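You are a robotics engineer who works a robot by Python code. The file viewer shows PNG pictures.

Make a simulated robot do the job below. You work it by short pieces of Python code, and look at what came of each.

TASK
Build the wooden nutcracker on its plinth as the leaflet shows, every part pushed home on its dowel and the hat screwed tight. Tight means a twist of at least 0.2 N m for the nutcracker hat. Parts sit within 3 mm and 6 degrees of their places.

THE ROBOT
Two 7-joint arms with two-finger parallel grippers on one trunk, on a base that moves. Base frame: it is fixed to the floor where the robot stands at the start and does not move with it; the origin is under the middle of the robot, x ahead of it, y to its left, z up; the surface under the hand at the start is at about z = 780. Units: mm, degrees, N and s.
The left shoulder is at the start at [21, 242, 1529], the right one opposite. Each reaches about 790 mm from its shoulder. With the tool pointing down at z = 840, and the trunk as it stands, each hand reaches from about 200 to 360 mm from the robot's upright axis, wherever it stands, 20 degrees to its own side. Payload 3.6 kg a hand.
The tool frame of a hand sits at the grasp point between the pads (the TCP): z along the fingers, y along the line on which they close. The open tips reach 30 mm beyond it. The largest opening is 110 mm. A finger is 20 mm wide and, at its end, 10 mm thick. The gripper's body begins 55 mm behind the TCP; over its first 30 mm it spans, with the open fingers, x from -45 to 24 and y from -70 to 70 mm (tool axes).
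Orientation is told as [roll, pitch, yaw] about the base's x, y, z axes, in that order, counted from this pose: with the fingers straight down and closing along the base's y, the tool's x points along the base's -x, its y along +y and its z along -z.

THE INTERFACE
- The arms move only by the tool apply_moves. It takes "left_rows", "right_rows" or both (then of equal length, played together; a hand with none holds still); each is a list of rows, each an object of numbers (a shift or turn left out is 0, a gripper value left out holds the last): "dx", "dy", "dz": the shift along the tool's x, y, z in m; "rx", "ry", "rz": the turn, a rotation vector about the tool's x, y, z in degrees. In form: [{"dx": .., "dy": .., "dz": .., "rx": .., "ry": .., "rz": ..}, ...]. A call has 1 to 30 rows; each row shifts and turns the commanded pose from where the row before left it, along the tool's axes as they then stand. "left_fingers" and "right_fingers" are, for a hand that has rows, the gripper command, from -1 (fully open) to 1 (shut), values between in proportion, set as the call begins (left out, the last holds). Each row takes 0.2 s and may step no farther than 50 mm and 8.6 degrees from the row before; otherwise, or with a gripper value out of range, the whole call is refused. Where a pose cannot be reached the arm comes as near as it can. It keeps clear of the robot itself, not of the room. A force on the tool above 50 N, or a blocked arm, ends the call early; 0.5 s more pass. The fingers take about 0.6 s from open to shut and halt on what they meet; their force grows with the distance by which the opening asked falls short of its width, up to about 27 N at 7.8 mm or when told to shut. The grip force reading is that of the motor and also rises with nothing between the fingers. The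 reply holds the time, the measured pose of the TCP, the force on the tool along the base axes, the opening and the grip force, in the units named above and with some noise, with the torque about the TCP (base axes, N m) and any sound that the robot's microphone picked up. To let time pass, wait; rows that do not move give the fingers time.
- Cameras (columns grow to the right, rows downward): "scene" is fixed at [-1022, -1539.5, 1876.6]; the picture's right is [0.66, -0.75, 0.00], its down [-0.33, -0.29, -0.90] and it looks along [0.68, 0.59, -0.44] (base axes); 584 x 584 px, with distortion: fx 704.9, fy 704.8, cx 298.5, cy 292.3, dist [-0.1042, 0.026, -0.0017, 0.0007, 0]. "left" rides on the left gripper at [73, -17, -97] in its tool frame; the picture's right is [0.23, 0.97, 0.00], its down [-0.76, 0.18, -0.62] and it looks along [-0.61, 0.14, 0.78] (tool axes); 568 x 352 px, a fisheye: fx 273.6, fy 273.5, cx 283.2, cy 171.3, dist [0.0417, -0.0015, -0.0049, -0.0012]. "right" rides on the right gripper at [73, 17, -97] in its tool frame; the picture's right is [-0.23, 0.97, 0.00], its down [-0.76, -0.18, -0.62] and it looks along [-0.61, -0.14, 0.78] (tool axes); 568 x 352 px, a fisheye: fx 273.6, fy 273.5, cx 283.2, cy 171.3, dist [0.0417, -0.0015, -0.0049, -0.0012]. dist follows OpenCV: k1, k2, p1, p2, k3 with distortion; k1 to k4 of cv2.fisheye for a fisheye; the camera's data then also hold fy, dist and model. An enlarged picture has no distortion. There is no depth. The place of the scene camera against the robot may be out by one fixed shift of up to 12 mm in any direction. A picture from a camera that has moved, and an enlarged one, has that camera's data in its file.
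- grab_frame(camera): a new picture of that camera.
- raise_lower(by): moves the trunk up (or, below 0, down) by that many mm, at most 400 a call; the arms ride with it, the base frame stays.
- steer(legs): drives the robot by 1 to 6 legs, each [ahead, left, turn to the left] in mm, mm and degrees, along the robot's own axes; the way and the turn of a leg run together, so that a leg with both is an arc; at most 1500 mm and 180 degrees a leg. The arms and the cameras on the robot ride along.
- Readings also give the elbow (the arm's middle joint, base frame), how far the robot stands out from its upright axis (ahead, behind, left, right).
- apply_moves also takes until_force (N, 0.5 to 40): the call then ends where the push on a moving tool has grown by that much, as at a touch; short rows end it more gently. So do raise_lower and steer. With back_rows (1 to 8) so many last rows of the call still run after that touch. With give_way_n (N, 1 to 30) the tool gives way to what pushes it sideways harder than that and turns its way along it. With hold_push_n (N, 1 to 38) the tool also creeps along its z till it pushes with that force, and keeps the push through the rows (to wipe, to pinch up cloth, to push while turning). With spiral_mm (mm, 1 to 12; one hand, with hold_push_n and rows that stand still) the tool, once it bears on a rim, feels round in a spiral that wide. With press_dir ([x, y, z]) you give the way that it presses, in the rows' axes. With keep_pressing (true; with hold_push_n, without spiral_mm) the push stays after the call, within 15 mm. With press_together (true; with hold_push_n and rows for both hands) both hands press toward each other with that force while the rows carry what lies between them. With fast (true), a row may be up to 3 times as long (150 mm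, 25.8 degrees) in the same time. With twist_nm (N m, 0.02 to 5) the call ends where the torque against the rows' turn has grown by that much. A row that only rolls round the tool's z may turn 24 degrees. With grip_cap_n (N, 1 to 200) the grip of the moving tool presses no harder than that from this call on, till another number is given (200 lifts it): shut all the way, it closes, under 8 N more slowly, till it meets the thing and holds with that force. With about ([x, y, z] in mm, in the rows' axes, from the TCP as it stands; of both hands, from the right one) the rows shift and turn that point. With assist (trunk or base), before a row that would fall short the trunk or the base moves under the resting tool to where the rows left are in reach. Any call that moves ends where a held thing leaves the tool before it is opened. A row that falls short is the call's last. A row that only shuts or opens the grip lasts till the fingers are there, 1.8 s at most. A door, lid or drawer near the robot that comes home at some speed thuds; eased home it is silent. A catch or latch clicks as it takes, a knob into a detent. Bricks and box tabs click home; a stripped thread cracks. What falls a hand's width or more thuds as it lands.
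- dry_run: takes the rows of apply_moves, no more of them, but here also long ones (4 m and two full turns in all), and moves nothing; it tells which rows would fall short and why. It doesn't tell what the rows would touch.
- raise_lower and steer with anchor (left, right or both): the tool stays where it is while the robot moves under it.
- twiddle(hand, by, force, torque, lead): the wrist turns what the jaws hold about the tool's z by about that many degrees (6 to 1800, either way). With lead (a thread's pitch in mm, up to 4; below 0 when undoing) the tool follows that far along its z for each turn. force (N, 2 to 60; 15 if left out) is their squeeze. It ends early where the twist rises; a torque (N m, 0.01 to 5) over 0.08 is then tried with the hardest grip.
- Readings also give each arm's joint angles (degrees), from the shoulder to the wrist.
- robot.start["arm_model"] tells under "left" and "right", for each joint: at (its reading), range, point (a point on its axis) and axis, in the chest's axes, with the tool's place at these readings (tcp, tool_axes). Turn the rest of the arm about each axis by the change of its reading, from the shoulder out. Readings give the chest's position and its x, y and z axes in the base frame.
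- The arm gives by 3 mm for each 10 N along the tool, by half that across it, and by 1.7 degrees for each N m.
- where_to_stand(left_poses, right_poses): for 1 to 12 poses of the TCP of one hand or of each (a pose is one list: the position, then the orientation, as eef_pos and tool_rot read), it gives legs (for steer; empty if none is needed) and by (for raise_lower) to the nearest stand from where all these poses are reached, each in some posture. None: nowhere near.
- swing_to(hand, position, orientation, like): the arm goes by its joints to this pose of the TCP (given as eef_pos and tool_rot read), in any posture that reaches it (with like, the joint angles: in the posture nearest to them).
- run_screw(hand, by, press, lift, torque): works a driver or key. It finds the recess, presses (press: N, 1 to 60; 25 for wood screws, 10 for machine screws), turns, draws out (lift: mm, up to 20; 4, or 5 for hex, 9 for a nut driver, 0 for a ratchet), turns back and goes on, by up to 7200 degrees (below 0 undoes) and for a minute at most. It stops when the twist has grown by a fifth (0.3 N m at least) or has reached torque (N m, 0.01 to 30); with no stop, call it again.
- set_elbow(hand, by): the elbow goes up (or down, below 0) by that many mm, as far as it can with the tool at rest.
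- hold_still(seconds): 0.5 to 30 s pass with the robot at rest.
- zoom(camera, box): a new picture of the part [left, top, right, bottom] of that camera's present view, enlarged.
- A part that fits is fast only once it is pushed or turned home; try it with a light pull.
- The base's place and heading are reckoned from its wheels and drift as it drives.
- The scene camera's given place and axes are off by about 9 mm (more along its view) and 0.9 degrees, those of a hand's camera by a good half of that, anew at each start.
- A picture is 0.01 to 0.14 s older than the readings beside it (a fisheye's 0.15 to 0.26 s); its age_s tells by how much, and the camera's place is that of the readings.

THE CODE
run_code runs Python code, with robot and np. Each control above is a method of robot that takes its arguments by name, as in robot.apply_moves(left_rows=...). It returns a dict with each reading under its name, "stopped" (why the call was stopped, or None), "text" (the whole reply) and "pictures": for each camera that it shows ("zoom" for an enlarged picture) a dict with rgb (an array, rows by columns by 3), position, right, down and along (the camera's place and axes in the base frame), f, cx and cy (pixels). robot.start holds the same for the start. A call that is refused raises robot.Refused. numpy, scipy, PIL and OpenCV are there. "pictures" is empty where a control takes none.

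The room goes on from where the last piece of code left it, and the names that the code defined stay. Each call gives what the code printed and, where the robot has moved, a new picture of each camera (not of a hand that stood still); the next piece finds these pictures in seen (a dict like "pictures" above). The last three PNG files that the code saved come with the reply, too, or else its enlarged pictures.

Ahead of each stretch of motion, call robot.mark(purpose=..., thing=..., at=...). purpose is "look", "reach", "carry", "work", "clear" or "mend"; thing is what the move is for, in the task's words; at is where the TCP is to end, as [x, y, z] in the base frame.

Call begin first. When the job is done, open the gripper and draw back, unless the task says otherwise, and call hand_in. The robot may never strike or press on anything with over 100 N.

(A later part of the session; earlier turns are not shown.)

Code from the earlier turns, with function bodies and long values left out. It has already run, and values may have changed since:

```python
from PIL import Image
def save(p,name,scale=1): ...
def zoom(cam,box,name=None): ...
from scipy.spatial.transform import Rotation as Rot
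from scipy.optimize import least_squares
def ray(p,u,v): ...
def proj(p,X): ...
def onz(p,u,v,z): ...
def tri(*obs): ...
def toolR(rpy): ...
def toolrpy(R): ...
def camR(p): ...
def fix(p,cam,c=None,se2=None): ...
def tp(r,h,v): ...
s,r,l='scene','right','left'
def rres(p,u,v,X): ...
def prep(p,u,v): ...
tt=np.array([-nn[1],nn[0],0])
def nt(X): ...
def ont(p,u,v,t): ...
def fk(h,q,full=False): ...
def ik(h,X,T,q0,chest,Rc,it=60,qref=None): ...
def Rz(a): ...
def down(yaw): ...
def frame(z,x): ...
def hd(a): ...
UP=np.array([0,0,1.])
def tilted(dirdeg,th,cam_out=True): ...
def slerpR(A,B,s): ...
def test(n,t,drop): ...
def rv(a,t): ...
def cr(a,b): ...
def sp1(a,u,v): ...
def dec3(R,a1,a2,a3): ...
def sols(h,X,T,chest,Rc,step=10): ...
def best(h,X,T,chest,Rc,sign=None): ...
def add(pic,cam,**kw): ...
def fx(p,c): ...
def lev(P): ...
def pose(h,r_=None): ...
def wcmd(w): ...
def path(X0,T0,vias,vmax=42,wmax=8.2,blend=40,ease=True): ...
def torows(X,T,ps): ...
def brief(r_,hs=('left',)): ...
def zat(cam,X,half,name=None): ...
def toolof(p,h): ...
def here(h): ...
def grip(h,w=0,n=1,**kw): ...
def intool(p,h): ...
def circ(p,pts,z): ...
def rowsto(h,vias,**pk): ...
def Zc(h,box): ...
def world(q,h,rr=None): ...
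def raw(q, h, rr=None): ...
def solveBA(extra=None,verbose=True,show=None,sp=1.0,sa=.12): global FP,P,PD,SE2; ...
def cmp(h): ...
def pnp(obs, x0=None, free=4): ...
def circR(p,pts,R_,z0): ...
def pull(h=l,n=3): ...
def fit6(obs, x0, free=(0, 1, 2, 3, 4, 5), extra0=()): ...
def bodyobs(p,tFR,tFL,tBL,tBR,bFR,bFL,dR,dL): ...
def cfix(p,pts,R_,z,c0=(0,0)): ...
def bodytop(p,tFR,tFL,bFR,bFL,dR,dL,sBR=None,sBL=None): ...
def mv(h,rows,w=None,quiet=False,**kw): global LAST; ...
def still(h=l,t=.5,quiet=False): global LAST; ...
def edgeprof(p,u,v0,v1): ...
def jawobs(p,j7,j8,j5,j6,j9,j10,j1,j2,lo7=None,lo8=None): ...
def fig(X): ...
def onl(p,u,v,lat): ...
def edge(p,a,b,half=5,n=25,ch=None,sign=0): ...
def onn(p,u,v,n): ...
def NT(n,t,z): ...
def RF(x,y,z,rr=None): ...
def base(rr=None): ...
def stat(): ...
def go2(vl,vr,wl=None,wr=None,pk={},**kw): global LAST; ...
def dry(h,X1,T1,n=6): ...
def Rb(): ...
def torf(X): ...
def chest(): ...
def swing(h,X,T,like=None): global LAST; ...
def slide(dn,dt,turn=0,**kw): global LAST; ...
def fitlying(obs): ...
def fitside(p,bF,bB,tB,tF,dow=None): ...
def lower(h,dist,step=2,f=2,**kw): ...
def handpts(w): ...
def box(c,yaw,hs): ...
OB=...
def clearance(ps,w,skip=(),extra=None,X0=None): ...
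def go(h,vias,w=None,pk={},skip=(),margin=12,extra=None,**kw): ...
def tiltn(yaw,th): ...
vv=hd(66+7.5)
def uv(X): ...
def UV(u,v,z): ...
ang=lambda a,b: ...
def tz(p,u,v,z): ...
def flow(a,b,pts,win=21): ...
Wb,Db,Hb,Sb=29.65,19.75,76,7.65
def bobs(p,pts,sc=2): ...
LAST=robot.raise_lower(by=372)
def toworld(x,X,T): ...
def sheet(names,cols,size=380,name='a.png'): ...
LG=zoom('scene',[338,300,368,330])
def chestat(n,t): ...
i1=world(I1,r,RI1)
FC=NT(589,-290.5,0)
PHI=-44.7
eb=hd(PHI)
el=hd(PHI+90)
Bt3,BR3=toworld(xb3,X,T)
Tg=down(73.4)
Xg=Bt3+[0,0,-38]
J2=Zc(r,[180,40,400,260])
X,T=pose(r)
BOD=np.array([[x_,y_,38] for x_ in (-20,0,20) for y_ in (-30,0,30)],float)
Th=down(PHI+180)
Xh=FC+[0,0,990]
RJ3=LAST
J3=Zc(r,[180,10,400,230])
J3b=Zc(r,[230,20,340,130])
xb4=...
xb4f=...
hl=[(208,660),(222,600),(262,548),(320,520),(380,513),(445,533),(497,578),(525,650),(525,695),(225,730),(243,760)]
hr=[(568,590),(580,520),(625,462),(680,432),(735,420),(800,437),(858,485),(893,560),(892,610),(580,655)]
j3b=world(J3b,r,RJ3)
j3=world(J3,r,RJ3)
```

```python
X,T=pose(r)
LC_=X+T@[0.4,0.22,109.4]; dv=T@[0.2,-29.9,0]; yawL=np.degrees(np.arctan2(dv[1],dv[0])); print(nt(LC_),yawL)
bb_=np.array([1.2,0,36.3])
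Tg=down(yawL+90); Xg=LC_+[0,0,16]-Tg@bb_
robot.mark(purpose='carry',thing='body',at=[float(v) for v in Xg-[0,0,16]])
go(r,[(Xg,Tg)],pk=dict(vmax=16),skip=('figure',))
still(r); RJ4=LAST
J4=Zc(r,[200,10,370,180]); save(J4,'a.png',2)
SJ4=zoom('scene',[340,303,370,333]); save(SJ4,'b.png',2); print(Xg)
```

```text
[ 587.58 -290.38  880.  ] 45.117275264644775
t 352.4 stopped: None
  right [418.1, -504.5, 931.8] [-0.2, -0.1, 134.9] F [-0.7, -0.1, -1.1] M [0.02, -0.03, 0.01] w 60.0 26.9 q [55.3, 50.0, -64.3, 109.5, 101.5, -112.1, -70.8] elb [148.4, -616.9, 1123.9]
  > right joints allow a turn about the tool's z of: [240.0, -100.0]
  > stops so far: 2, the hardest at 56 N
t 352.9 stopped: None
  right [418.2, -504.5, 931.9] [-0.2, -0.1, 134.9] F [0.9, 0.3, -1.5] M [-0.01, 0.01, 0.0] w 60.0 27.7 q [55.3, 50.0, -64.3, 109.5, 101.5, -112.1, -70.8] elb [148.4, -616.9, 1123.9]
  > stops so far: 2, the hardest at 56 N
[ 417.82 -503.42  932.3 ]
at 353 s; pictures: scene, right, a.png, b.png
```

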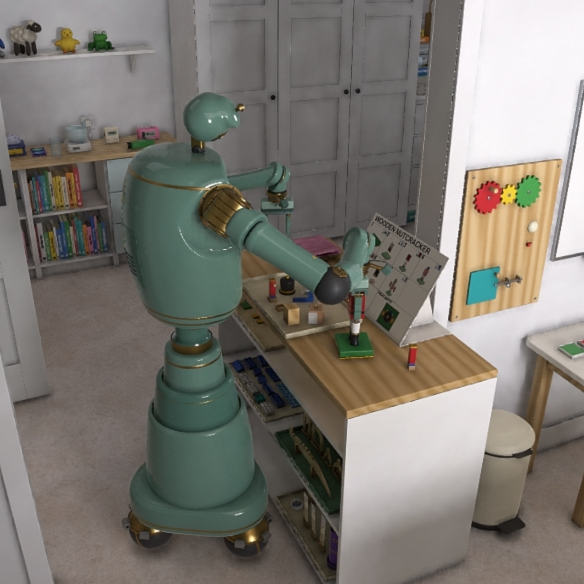

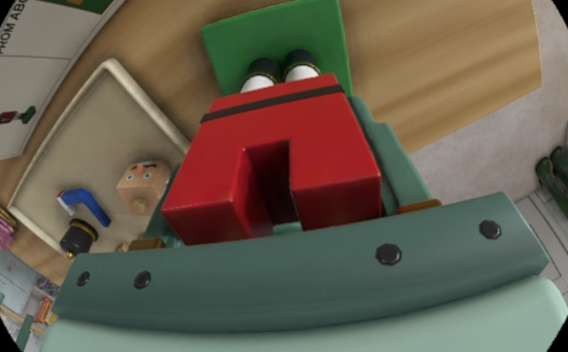

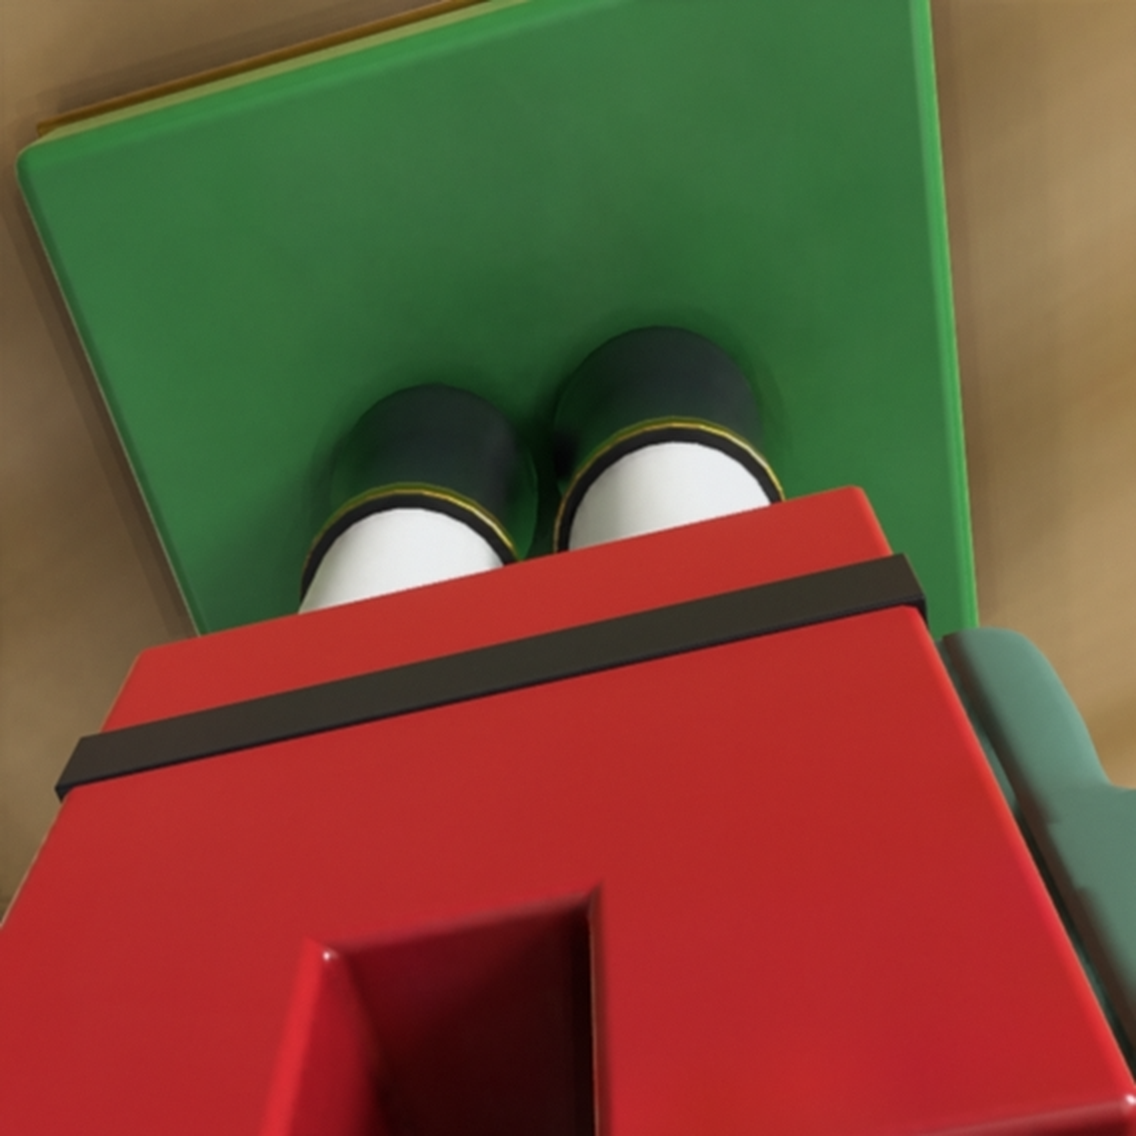

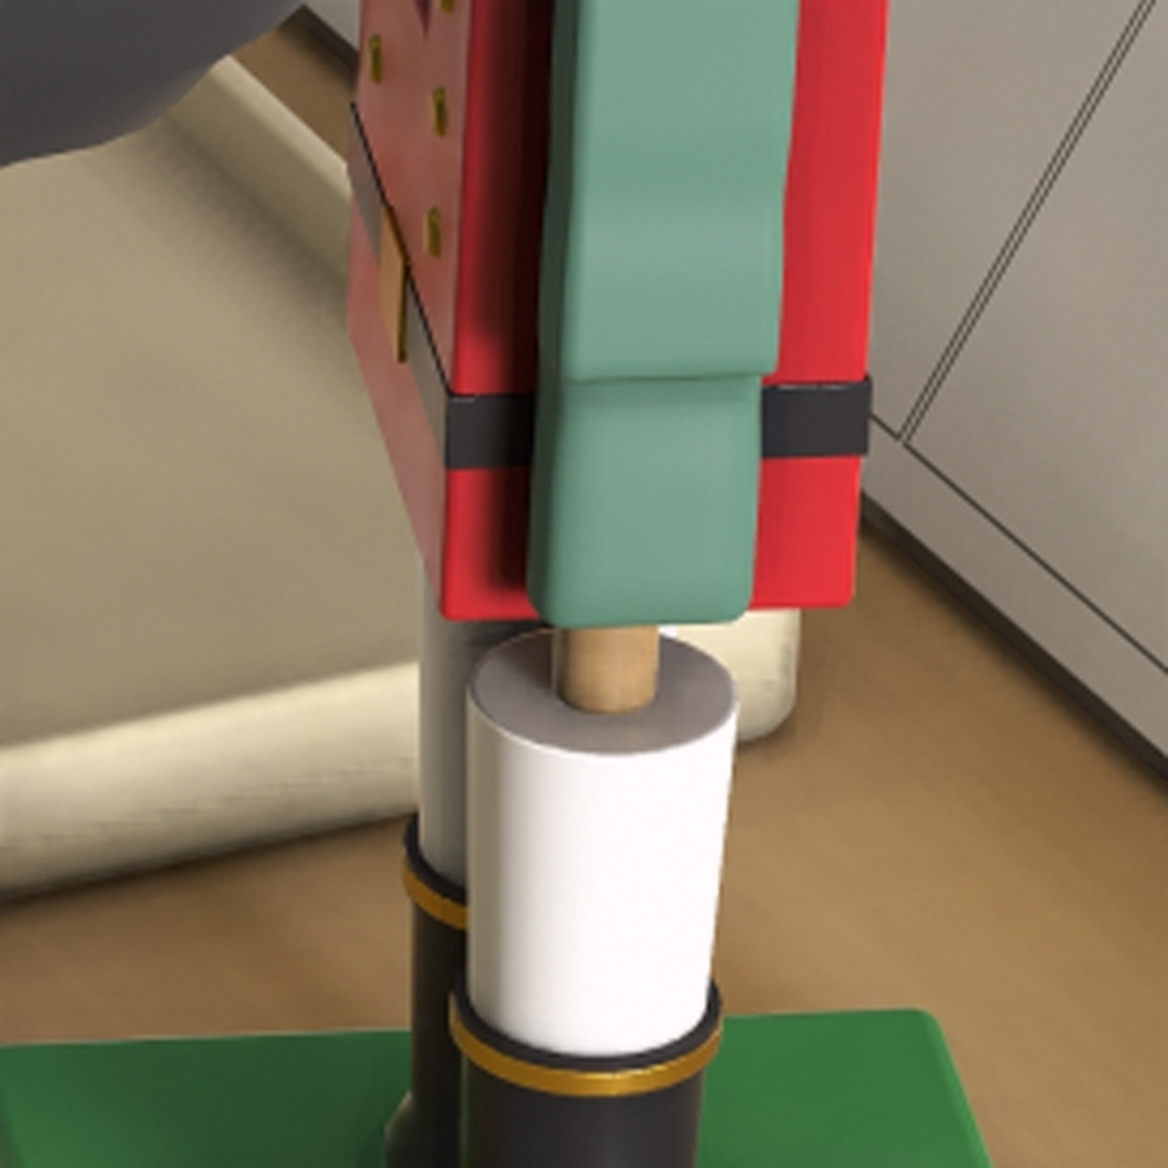

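```python
X,T=pose(r); X1=X-eb*0.9+el*0.5
ps=[(X1-[0,0,1],T)]+[(X1-[0,0,1+2*k],T) for k in range(1,11)]
mv(r,torows(X,T,ps),until_force=4)
still(r)
SJ5=zoom('scene',[340,303,370,333]); save(SJ5,'b.png',1.5)
```

```text
t 355.5 stopped: stopped in row 10 (right hand): the force on the tool changed by as much as was asked; the commanded pose now lies on the row's line, as far along as the tool got
  right [418.3, -503.4, 916.0] [-0.2, -0.1, 134.9] F [-0.7, 0.8, -1.7] M [0.02, 0.06, 0.04] w 60.0 26.7 q [53.4, 49.0, -64.4, 107.9, 98.6, -110.1, -72.6] elb [151.2, -613.9, 1116.9]
  > right joints allow a turn about the tool's z of: [240.0, -100.0]
  > stops so far: 2, the hardest at 56 N
  > stopped in row 10 (right hand): the force on the tool changed by as much as was asked; the commanded pose now lies on the row's line, as far along as the tool got
t 356.0 stopped: None
  right [418.3, -503.4, 916.0] [-0.2, -0.1, 134.9] F [-1.0, 1.5, -1.2] M [0.03, 0.06, 0.02] w 60.0 27.1 q [53.4, 49.0, -64.4, 107.9, 98.6, -110.1, -72.6] elb [151.2, -613.9, 1116.9]
  > stops so far: 2, the hardest at 56 N
at 356 s; pictures: scene, right, b.png
```

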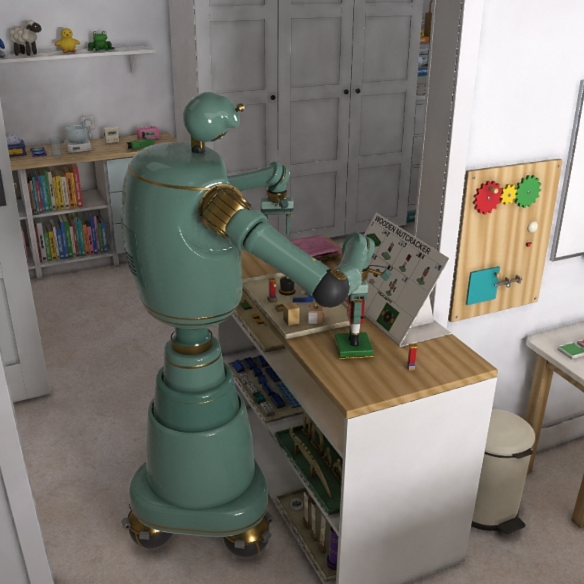

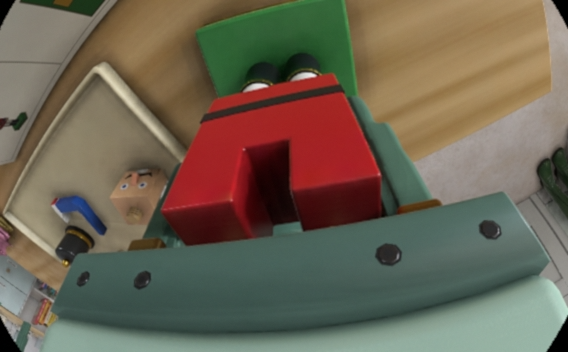

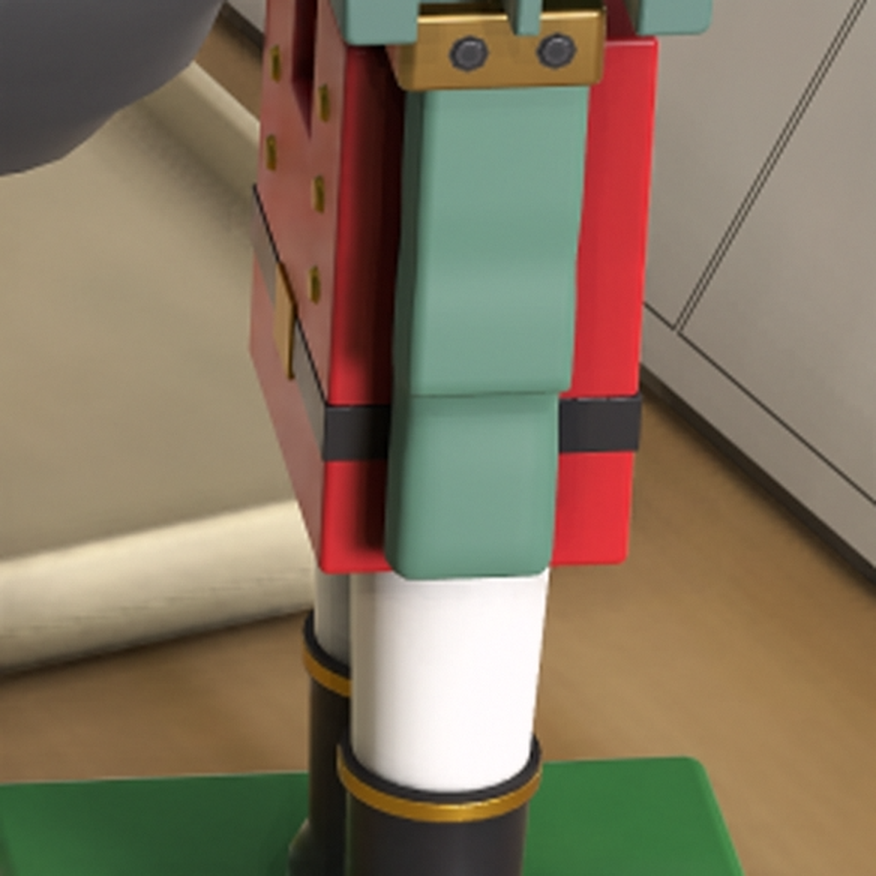

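```python
robot.mark(purpose='work',thing='body',at=[float(v) for v in pose(r)[0]-[0,0,4]])
mv(r,[dict(dz=.002)]*10,until_force=38)
print([x for x in LAST['text'].split('\n') if 'heard' in x])
SJ6=zoom('scene',[340,303,370,333]); save(SJ6,'b.png',1.5)
```

```text
t 358.4 stopped: stopped in row 10 (right hand): the force on the tool changed by as much as was asked; the commanded pose now lies on the row's line, as far along as the tool got
  right [419.1, -503.4, 915.3] [0.1, 0.1, 135.0] F [-4.1, 1.5, 3.4] M [-0.03, 0.07, 0.03] w 60.0 27.3 q [53.4, 48.8, -64.6, 107.5, 98.2, -109.9, -72.9] elb [149.0, -608.9, 1118.3]
  > right joints allow a turn about the tool's z of: [240.0, -100.0]
  > stops so far: 2, the hardest at 56 N
  > stopped in row 10 (right hand): the force on the tool changed by as much as was asked; the commanded pose now lies on the row's line, as far along as the tool got
[]
at 358 s; pictures: scene, b.png
```

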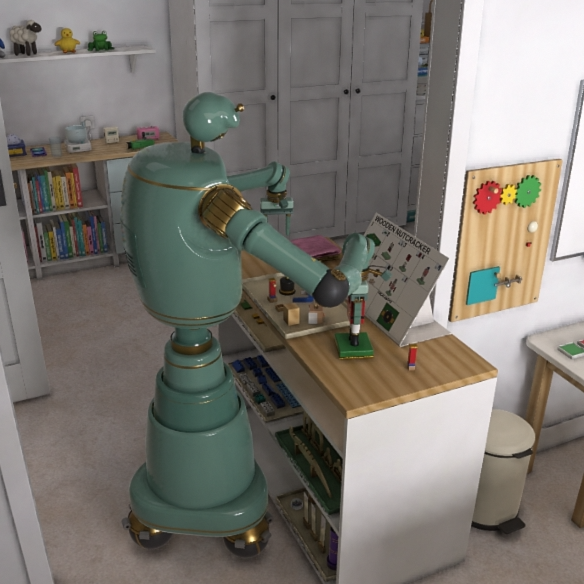

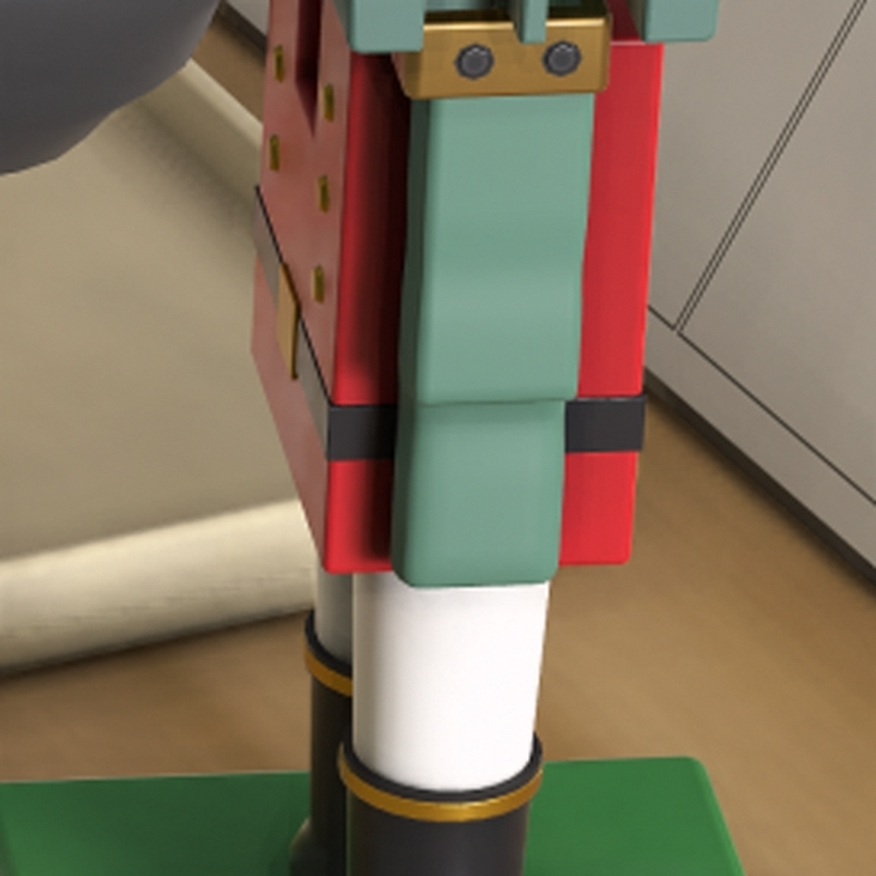

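```python
mv(r,[dict(dz=-.0012)]*3,until_force=7)
still(r)
SJ7=zoom('scene',[340,303,370,333]); save(SJ7,'b.png',1.5)
```

```text
t 359.5 stopped: None
  right [418.4, -505.0, 916.3] [0.0, -0.2, 135.0] F [0.1, 1.7, -1.7] M [0.05, 0.04, 0.0] w 60.0 26.7 q [53.7, 49.1, -64.6, 107.9, 98.7, -110.2, -72.5] elb [149.1, -611.0, 1121.6]
  > right joints allow a turn about the tool's z of: [240.0, -100.0]
  > stops so far: 2, the hardest at 56 N
t 360.0 stopped: None
  right [418.5, -504.9, 916.3] [0.0, -0.2, 135.0] F [-1.2, -0.1, -1.7] M [0.01, 0.04, 0.05] w 60.0 27.2 q [53.7, 49.1, -64.6, 107.9, 98.7, -110.2, -72.5] elb [149.1, -611.0, 1121.6]
  > stops so far: 2, the hardest at 56 N
at 360 s; pictures: scene, b.png
```

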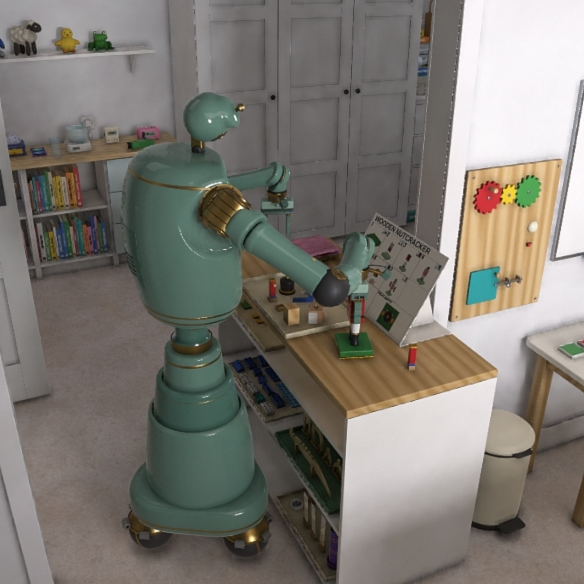

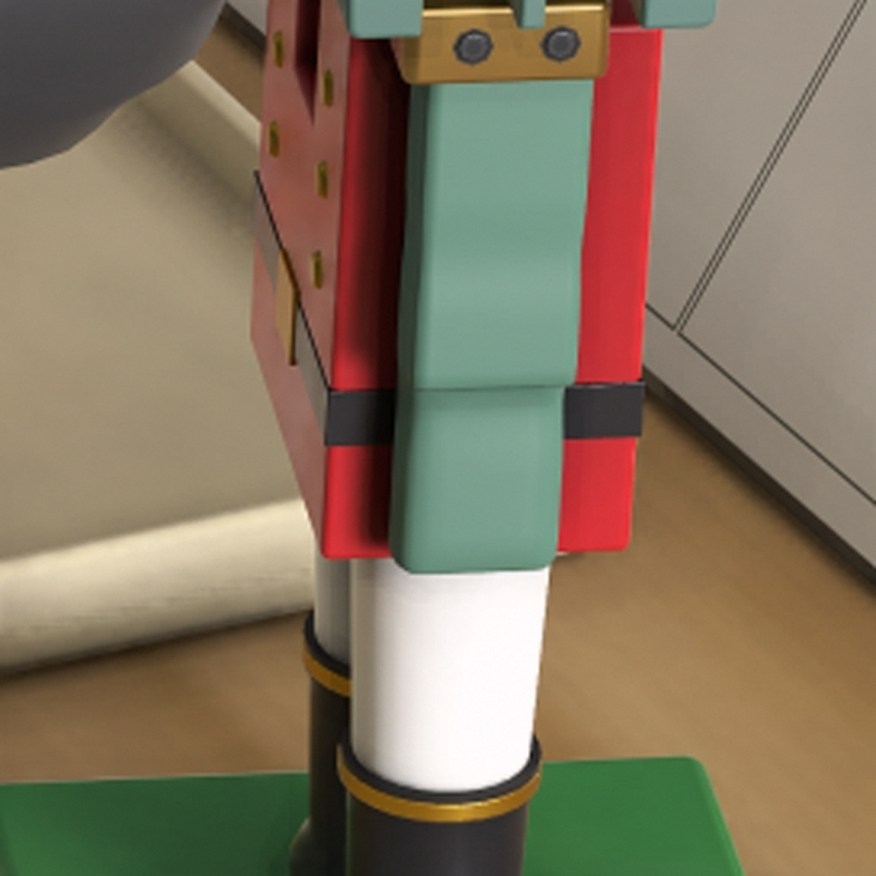

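```python
from scipy.ndimage import map_coordinates, gaussian_filter
def circfit(pics,c0,R0,arcs,axis=UP,span=7,free=(0,1,2),show=None,it=3,sig=1.0):
    # pics: world pictures; arcs: list of angle arrays (deg, world azimuth) for each picture
    x=np.r_[c0,R0].astype(float); e1=np.array([1.,0,0]); e2=np.array([0,1.,0])
    G=[gaussian_filter(p['rgb'].astype(float),(sig,sig,0)) for p in pics]
    P3=lambda x,a: x[:3]+x[3]*(np.outer(np.cos(np.radians(a)),e1)+np.outer(np.sin(np.radians(a)),e2))
    for _ in range(it):
        ob=[]
        for p,g_,a in zip(pics,G,arcs):
            q=proj(p,P3(x,a)); tg=proj(p,P3(x,a+1))-q; nr=np.stack([tg[:,1],-tg[:,0]],1); nr/=np.linalg.norm(nr,axis=1)[:,None]
            s_=np.arange(-span,span+.01,.25); S=q[:,None,:]+s_[None,:,None]*nr[:,None,:]
            V=np.stack([map_coordinates(g_[...,c],[S[...,1],S[...,0]],order=3,mode='nearest') for c in range(3)],-1)
            D=np.linalg.norm(np.gradient(V,axis=1),axis=2); W=np.maximum(D-.6*D.max(1,keepdims=True),0)
            k=D.argmax(1); W*=np.abs(s_[None]-s_[k][:,None])<3; off=(W*s_).sum(1)/W.sum(1); ob.append((p,a,q+off[:,None]*nr,nr))
        def f(y):
            z=x.copy(); z[list(free)]=y
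            return np.concatenate([((proj(p,P3(z,a))-q)*nr).sum(1) for p,a,q,nr in ob])
        so=least_squares(f,x[list(free)],loss='soft_l1',f_scale=.5); x[list(free)]=so.x; span=max(3,span*.6)
    return x,float(np.median(np.abs(so.fun))),ob
lg=fx(LG,'scene')
az=35.4+180
cN=onz(lg,665/2,778/2,881); cF=onz(lg,612/2,635/2,881)
xN,e1_,obN=circfit([lg],cN,13,[np.r_[np.arange(az+10,az+135,5),np.arange(az-100,az-20,5)]],free=(0,1,3),span=4)
xF,e2_,obF=circfit([lg],cF,13,[np.r_[np.arange(az+70,az+150,4),np.arange(az-150,az-5,4)]],free=(0,1,3),span=4)
print(xN,e1_,xF,e2_,np.linalg.norm(xN[:2]-xF[:2]),np.degrees(np.arctan2(*(xF-xN)[1::-1])))
im=Image.fromarray(LG['rgb']).resize((1168,1168),Image.LANCZOS)
from PIL import ImageDraw
d=ImageDraw.Draw(im)
for ob in (obN,obF):
    for q in ob[0][2]: d.ellipse([q[0]*2-.5,q[1]*2-.5,q[0]*2+1.5,q[1]*2+1.5],fill=(255,0,0))
im.crop((430,470,850,890)).resize((1050,1050),Image.LANCZOS).save('a.png')
# hand camera, two views
for nm,c in (('R',NT(582.4,-304.3,880)),('L',NT(592.5,-276,880))):
    x_,e_,_=circfit([i1,j3b],c,13,[np.arange(0,360,5),np.arange(PHI-95,PHI+95,4)],free=(0,1,2,3),span=9,it=4); print(nm,nt(x_[:3]),x_[3],e_)
```

```text
[ 427.88 -511.44  881.     12.64] 0.5349417040016953 [ 448.5  -490.37  881.     12.79] 0.6829771126324382 29.484400027309576 45.61587723611418
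R [ 582.06 -304.56  877.28] 12.960778681216087 1.263924526649713
L [ 592.94 -276.06  877.46] 12.942939124454659 1.405181002286382
at 360 s; pictures: a.png
```

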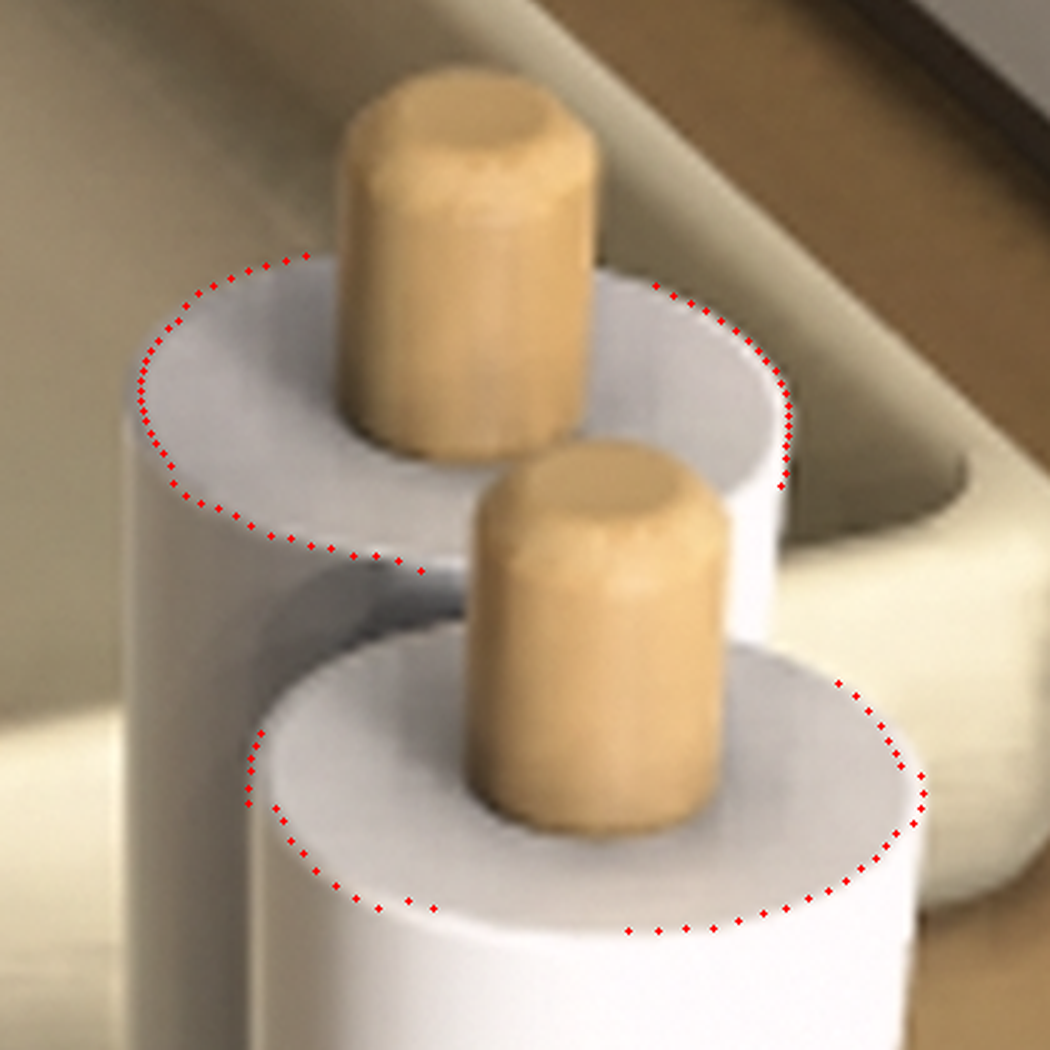

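```python
X,T=pose(r)
robot.mark(purpose='work',thing='body',at=[float(v) for v in X-[0,0,2]])
mv(r,[{}]*8,hold_push_n=38)
if 'snap' not in LAST['text']:
    mv(r,[dict(dz=.0008)]*5,until_force=7)
print(LAST['text'])
```

```text
t 361.8 stopped: None
  right [418.5, -505.2, 914.4] [0.0, 0.3, 135.0] F [-6.7, 0.5, 36.4] M [-0.05, 0.33, 0.04] w 60.0 26.8 q [53.3, 48.7, -64.5, 107.1, 97.9, -109.6, -73.3] elb [149.0, -612.6, 1117.9]
  > right joints allow a turn about the tool's z of: [240.0, -90.0]
  > stops so far: 2, the hardest at 56 N
t 363.3 stopped: stopped in row 5 (right hand): the force on the tool changed by as much as was asked; the commanded pose now lies on the row's line, as far along as the tool got
  right [418.8, -505.2, 914.5] [0.0, 0.1, 135.1] F [-2.0, 1.6, 3.9] M [-0.08, 0.08, 0.07] w 60.0 26.5 q [53.5, 48.9, -64.7, 107.5, 98.2, -109.8, -73.0] elb [151.0, -610.2, 1118.8]
  > right joints allow a turn about the tool's z of: [240.0, -100.0]
  > stops so far: 2, the hardest at 56 N
  > stopped in row 5 (right hand): the force on the tool changed by as much as was asked; the commanded pose now lies on the row's line, as far along as the tool got
time: 363.3
left_eef_pos: [662.3, 10.7, 966.0]
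left_tool_rot: [-0.1, -0.2, 44.9]
left_ft_force: [0.2, 0.3, 0.2]
left_ft_torque: [0.0, 0.0, 0.03]
left_grip_width: 63.9
left_finger_force: 0.0
left_joint angles: [35.5, 50.4, -30.8, 111.1, 110.4, -135.4, 158.7]
left_elbow: [513.6, 247.8, 1086.9]
right_eef_pos: [418.8, -505.2, 914.5]
right_tool_rot: [0.0, 0.1, 135.1]
right_ft_force: [-2.0, 1.6, 3.9]
right_ft_torque: [-0.08, 0.08, 0.07]
right_grip_width: 60.0
right_finger_force: 26.5
right_joint angles: [53.5, 48.9, -64.7, 107.5, 98.2, -109.8, -73.0]
right_elbow: [151.0, -610.2, 1118.8]
right joints allow a turn about the tool's z of: [240.0, -100.0]
trunk travel left (down, up): [-373.0, 390.0]
robot x, y, heading: [142.1, -98.2, -25.6]
stands out: [515.0, 293.0, 552.0, 534.0]
chest position: [173.8, -110.8, 1259.1]
chest axes: [[0.8964, -0.434, -0.0898], [0.4357, 0.9001, -0.0004], [0.081, -0.0388, 0.996]]
stops so far: 2, the hardest at 56 N
stopped in row 5 (right hand): the force on the tool changed by as much as was asked; the commanded pose now lies on the row's line, as far along as the tool got
at 363 s; pictures: scene
```

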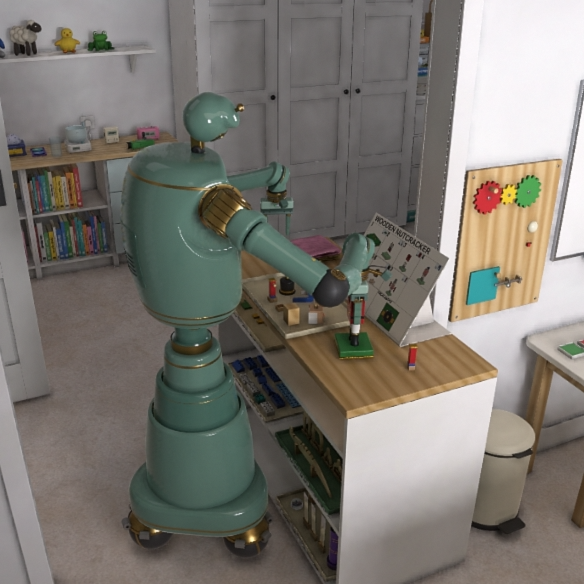

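```python
X,T=pose(r); FC=X+T@[1.2,0,0]; FC[2]=0; PHI=-44.9; eb=hd(PHI); el=hd(PHI+90); print(nt(FC))
ja=hd(45.3); jb=hd(135.3); JO=NT(608.5,40.4,0)
def jawgrip(al):
    z=-UP*np.cos(np.radians(al))+jb*np.sin(np.radians(al)); T=frame(z,-jb)
    corner=JO+19.8*ja+(-8 if al>5 else -13)*jb+UP*783.2
    return corner-T@[10,0,30],T
# jaw frame: columns a (front), b (down when fitted), c
Jnow=np.stack([ja,jb,UP],1); Jfit=np.stack([-eb,-UP,np.cross(-eb,-UP)],1); print(Jfit[:,2],-el)
def toplace(X,T,dz=0):
    Rm=Jfit@Jnow.T; o_now=JO+18.5*ja+UP*788.8; o_fit=FC+UP*(956-24.4+dz)
    return o_fit+Rm@(X-o_now),Rm@T
def longdry(h,vias,shift=np.zeros(3)):
    X,T=pose(h); ps=path(X,T,[(v[0]-shift,)+tuple(v[1:]) for v in vias],vmax=90,wmax=16,ease=False); print(len(ps),robot.dry_run(**{h+'_rows':torows(X,T,ps)})['text'][:600])
c_,Rc_=chest()
for al,dt in ((0,0),(15,50),(25,100),(35,160)):
    Xg,Tg=jawgrip(al); Xp,Tp=toplace(Xg,Tg); sh=tt*dt
    print('---',al,dt,nt(Xg).round(),toolrpy(Tg),nt(Xp).round(),toolrpy(Tp))
    for nm,X_,T_ in (('pick',Xg,Tg),('hover',Xp+[0,0,80],Tp),('place',Xp,Tp)):
        b=best(r,X_-sh,T_,c_,Rc_,-1); print(nm,None if b is None else (round(b[0]),b[1].round(),nt(b[2]+sh).round()))
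    longdry(r,[(Xg+[0,0,100],Tg,5),(Xg,Tg,1),(Xg+[0,0,150],Tg),(Xp+[0,0,100],Tp,10),(Xp,Tp)],sh)
```

```text
[ 589.2  -291.61    0.  ]
[-0.71 -0.71  0.  ] [-0.71 -0.71 -0.  ]
solution.py:74: UserWarning: Gimbal lock detected. Setting third angle to zero since it is not possible to uniquely determine all angles.
--- 0 0 [618.  58. 813.] [  0.    0.  135.3] [ 579. -314.  935.] [134.9  90.    0. ]
pick (7, array([ 64., -16., -94.,  43.,  90., -86., -73.]), array([ 468., -168., 1104.]))
hover (28, array([  80.,   73., -119.,   97., -136.,  -65.,   53.]), array([ 315., -567., 1214.]))
place (26, array([  57.,   64., -102.,   83., -138.,  -72.,   52.]), array([ 329., -545., 1153.]))
15 every row is in reach
--- 15 50 [621.  57. 815.] [  0.  -15.  135.3] [ 579. -315.  938.] [   0.    75.  -134.9]
pick (14, array([ 64.,  -9., -87.,  41., 105., -92., -85.]), array([ 478., -154., 1100.]))
hover (24, array([   7.,   32.,   20.,   97.,  140., -109.,  144.]), array([ 246., -398.,  999.]))
place (29, array([   9.,   23.,   23.,   85.,  135., -119.,  136.]), array([ 256., -354.,  976.]))
15 right hand would fall short: row 15 (row 15: joint 6, 7 at its end (1 is at the shoulder); short by 88.0 mm and 1.0 degrees; another posture of the arm reaches the last pose; with assist the robot looks for a place from which the rows are in reach)
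--- 25 100 [626.  55. 815.] [  0.  -25.  135.3] [ 579. -315.  943.] [   0.    65.  -134.9]
pick (18, array([ 65.,  -5., -88.,  34., 120., -98., -95.]), array([ 485., -125., 1104.]))
hover (23, array([   8.,   44.,   17.,   93.,  141., -108.,  143.]), array([ 246., -398., 1042.]))
place (30, array([  12.,   28.,   25.,   83.,  133., -126.,  142.]), array([ 268., -332.,  993.]))
14 right hand would fall short: row 14 (row 14: joint 6, 7 at its end (1 is at the shoulder); short by 90.0 mm and 0.0 degrees; another posture of the arm reaches the last pose; with assist the robot looks for a place from which the rows are in reach)
--- 35 160 [631.  53. 814.] [  0.  -35.  135.3] [ 579. -314.  949.] [   0.    55.  -134.9]
pick None
hover (23, array([ 105.,   13.,  124.,   86.,  -36., -140.,   69.]), array([ 509., -216., 1294.]))
place (31, array([  14.,   40.,   20.,   77.,  133., -123.,  139.]), array([ 270., -322., 1031.]))
14 right hand would fall short: row 13, 14 (row 13: joint 6, 7 at its end (1 is at the shoulder); short by 11.0 mm and 3.0 degrees; another posture of the arm reaches the last pose; with assist the robot looks for a place from which the rows are in reach)
at 363 s; pictures: scene
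```

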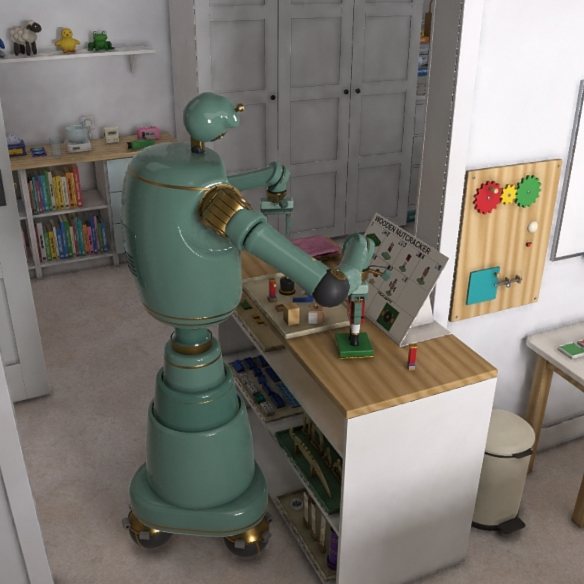

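```python
OB['figure']=box(FC+[0,0,886],PHI,[21,31,83])
X,T=pose(r); Xg,Tg=jawgrip(0); Xh=Xg+[0,0,62]
robot.mark(purpose='clear',thing='body',at=[float(v) for v in X+[0,0,105]])
grip(r,77,1,quiet=True)
vias=[(X+[0,0,122],T,22),(NT(605,-90,1000),T,70),(Xh,Tg)]
ps=path(X,T,vias,vmax=38); k0=[i for i,(x_,t_) in enumerate(ps) if x_[2]>1000][0]
print([nt(x_).round().tolist() for x_,t_ in ps[:k0+3]]); cl=clearance(ps[k0:],77); print({k:round(v) for k,v in cl.items()})
assert min(cl.values())>8
robot.mark(purpose='reach',thing='jaw lever',at=[float(v) for v in Xg])
go(r,vias,pk=dict(vmax=38),skip=('figure',),margin=8)
still(r,quiet=True); RK1=LAST
K1=Zc(r,[200,0,380,180]); save(K1,'a.png',2)
SK1=zoom('scene',[330,280,385,345]); save(SK1,'b.png',1.2)
```

```text
[[588.0, -291.0, 933.0], [588.0, -291.0, 965.0], [588.0, -291.0, 1003.0], [589.0, -277.0, 1033.0], [592.0, -240.0, 1027.0]]
{'top': 65, 'front': 85, 'tray': 50, 'arm1': 89, 'block': 84, 'head': 52, 'hat': 12, 'figure': 12, 'plinth': 176, 'leaflet': 99, 'arm2': 182}
near {'hat': 12}
t 367.9 stopped: None
  right [584.6, -197.1, 872.9] [0.1, 0.2, 135.5] F [0.8, -0.4, -0.7] M [0.01, 0.01, 0.0] w 77.0 0.0 q [62.0, -11.2, -78.9, 58.3, 86.2, -105.1, -60.9] elb [353.1, -368.4, 1097.7]
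  > right joints allow a turn about the tool's z of: [230.0, -110.0]
  > stops so far: 2, the hardest at 56 N
at 368 s; pictures: scene, right, a.png, b.png
```

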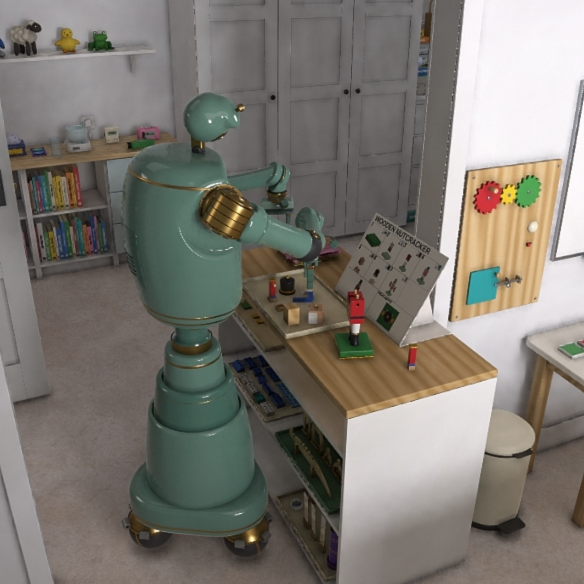

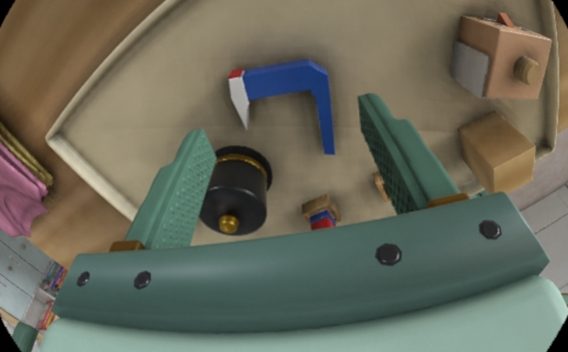

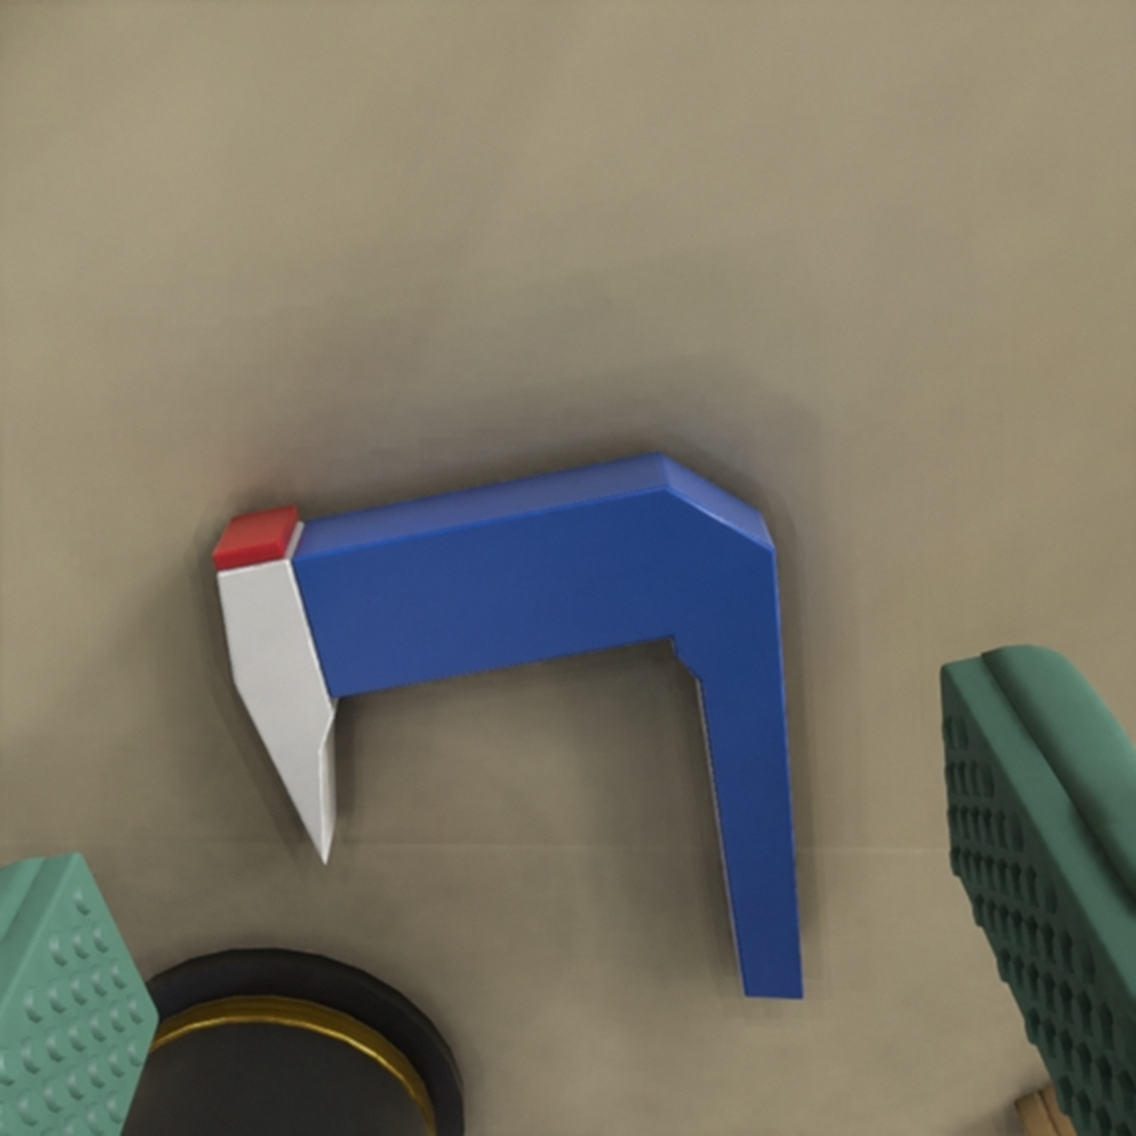

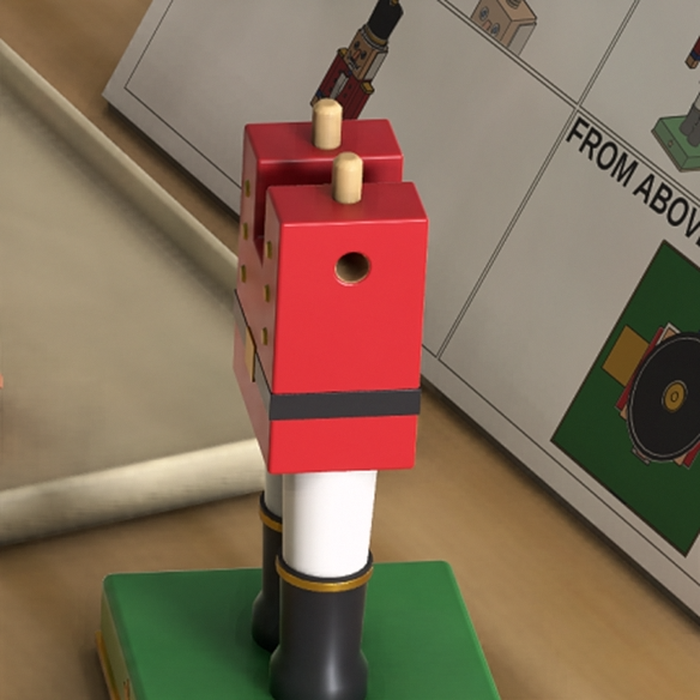

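```python
k1=world(K1,r,RK1)
JPX={'beardtip':(325,864),'lipF':(214,556),'lipR':(284,543),'ridge':(234,682),'barTopF':(291,561),'barTopR':(668,488),'rear':(776,550),'barBotF':(331,697),'barBotR':(675,635),'inner0':(678,655),'inner':(701,680),'levEndIn':(747,995),'levEndOut':(803,998)}
for zt in (795.8,):
    JW={k:onz(k1,u/2,v/2,zt) for k,(u,v) in JPX.items()}
    d_=(JW['barTopF']-JW['barTopR'])+(JW['barBotF']-JW['barBotR']); ja=d_/np.linalg.norm(d_); jb=np.cross(UP,ja); JO=JW['barBotR'].copy(); JO[2]=0
    print(np.degrees(np.arctan2(ja[1],ja[0])),nt(JO)); JM={k:np.array([(v-JO)@ja,(v-JO)@jb]) for k,v in JW.items()}; print({k:v.round(1).tolist() for k,v in JM.items()})
print('floor edge',[(lambda q:(round((q-JO)@ja,1),round((q-JO)@jb,1)))(onz(k1,u/2,v/2,781.9)) for u,v in [(660,452),(762,513)]])
```

```text
42.963569823263065 [606.84  40.59   0.  ]
{'beardtip': [47.9, 21.6], 'lipF': [49.8, -18.5], 'lipR': [41.7, -18.5], 'ridge': [52.1, -4.0], 'barTopF': [41.5, -16.4], 'barTopR': [-1.2, -16.5], 'rear': [-12.3, -7.6], 'barBotF': [41.2, -0.0], 'barBotR': [0.0, 0.0], 'inner0': [-0.1, 2.4], 'inner': [-2.4, 6.0], 'levEndIn': [-3.6, 52.0], 'levEndOut': [-11.1, 53.9]}
floor edge [(np.float64(-1.4), np.float64(-16.6)), (np.float64(-12.5), np.float64(-7.5))]
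at 368 s; pictures: none, as the robot has not moved
```

```python
Tg=frame(-UP,-(Rz(-1.1)@jb)); Xg=JO+19.9*ja-2.5*jb+UP*813.4; print(toolrpy(Tg))
robot.mark(purpose='reach',thing='jaw lever',at=[float(v) for v in Xg])
go(r,[(Xg+[0,0,30],Tg,8),(Xg+[0,0,5],Tg)],pk=dict(vmax=18),skip=('tray','top'),margin=6,quiet=True)
X,T=pose(r); mv(r,torows(X,T,[(X+(Xg-X)*k/3,Tg) for k in (1,2,3)]),until_force=3)
still(r,quiet=True); RK2=LAST
K2=Zc(r,[190,40,390,240]); save(K2,'a.png',1.5)
```

```text
[  0.     0.   131.86]
near {'front': 28, 'hat': 10}
t 370.6 stopped: None
  right [587.8, -196.3, 813.9] [-0.2, -0.1, 131.9] F [-0.7, 0.5, 1.2] M [-0.04, 0.06, 0.0] w 77.1 0.6 q [57.8, -15.7, -80.2, 44.5, 78.3, -92.8, -68.6] elb [349.3, -341.5, 1081.7]
  > right joints allow a turn about the tool's z of: [240.0, -100.0]
  > stops so far: 2, the hardest at 56 N
at 371 s; pictures: scene, right, a.png
```

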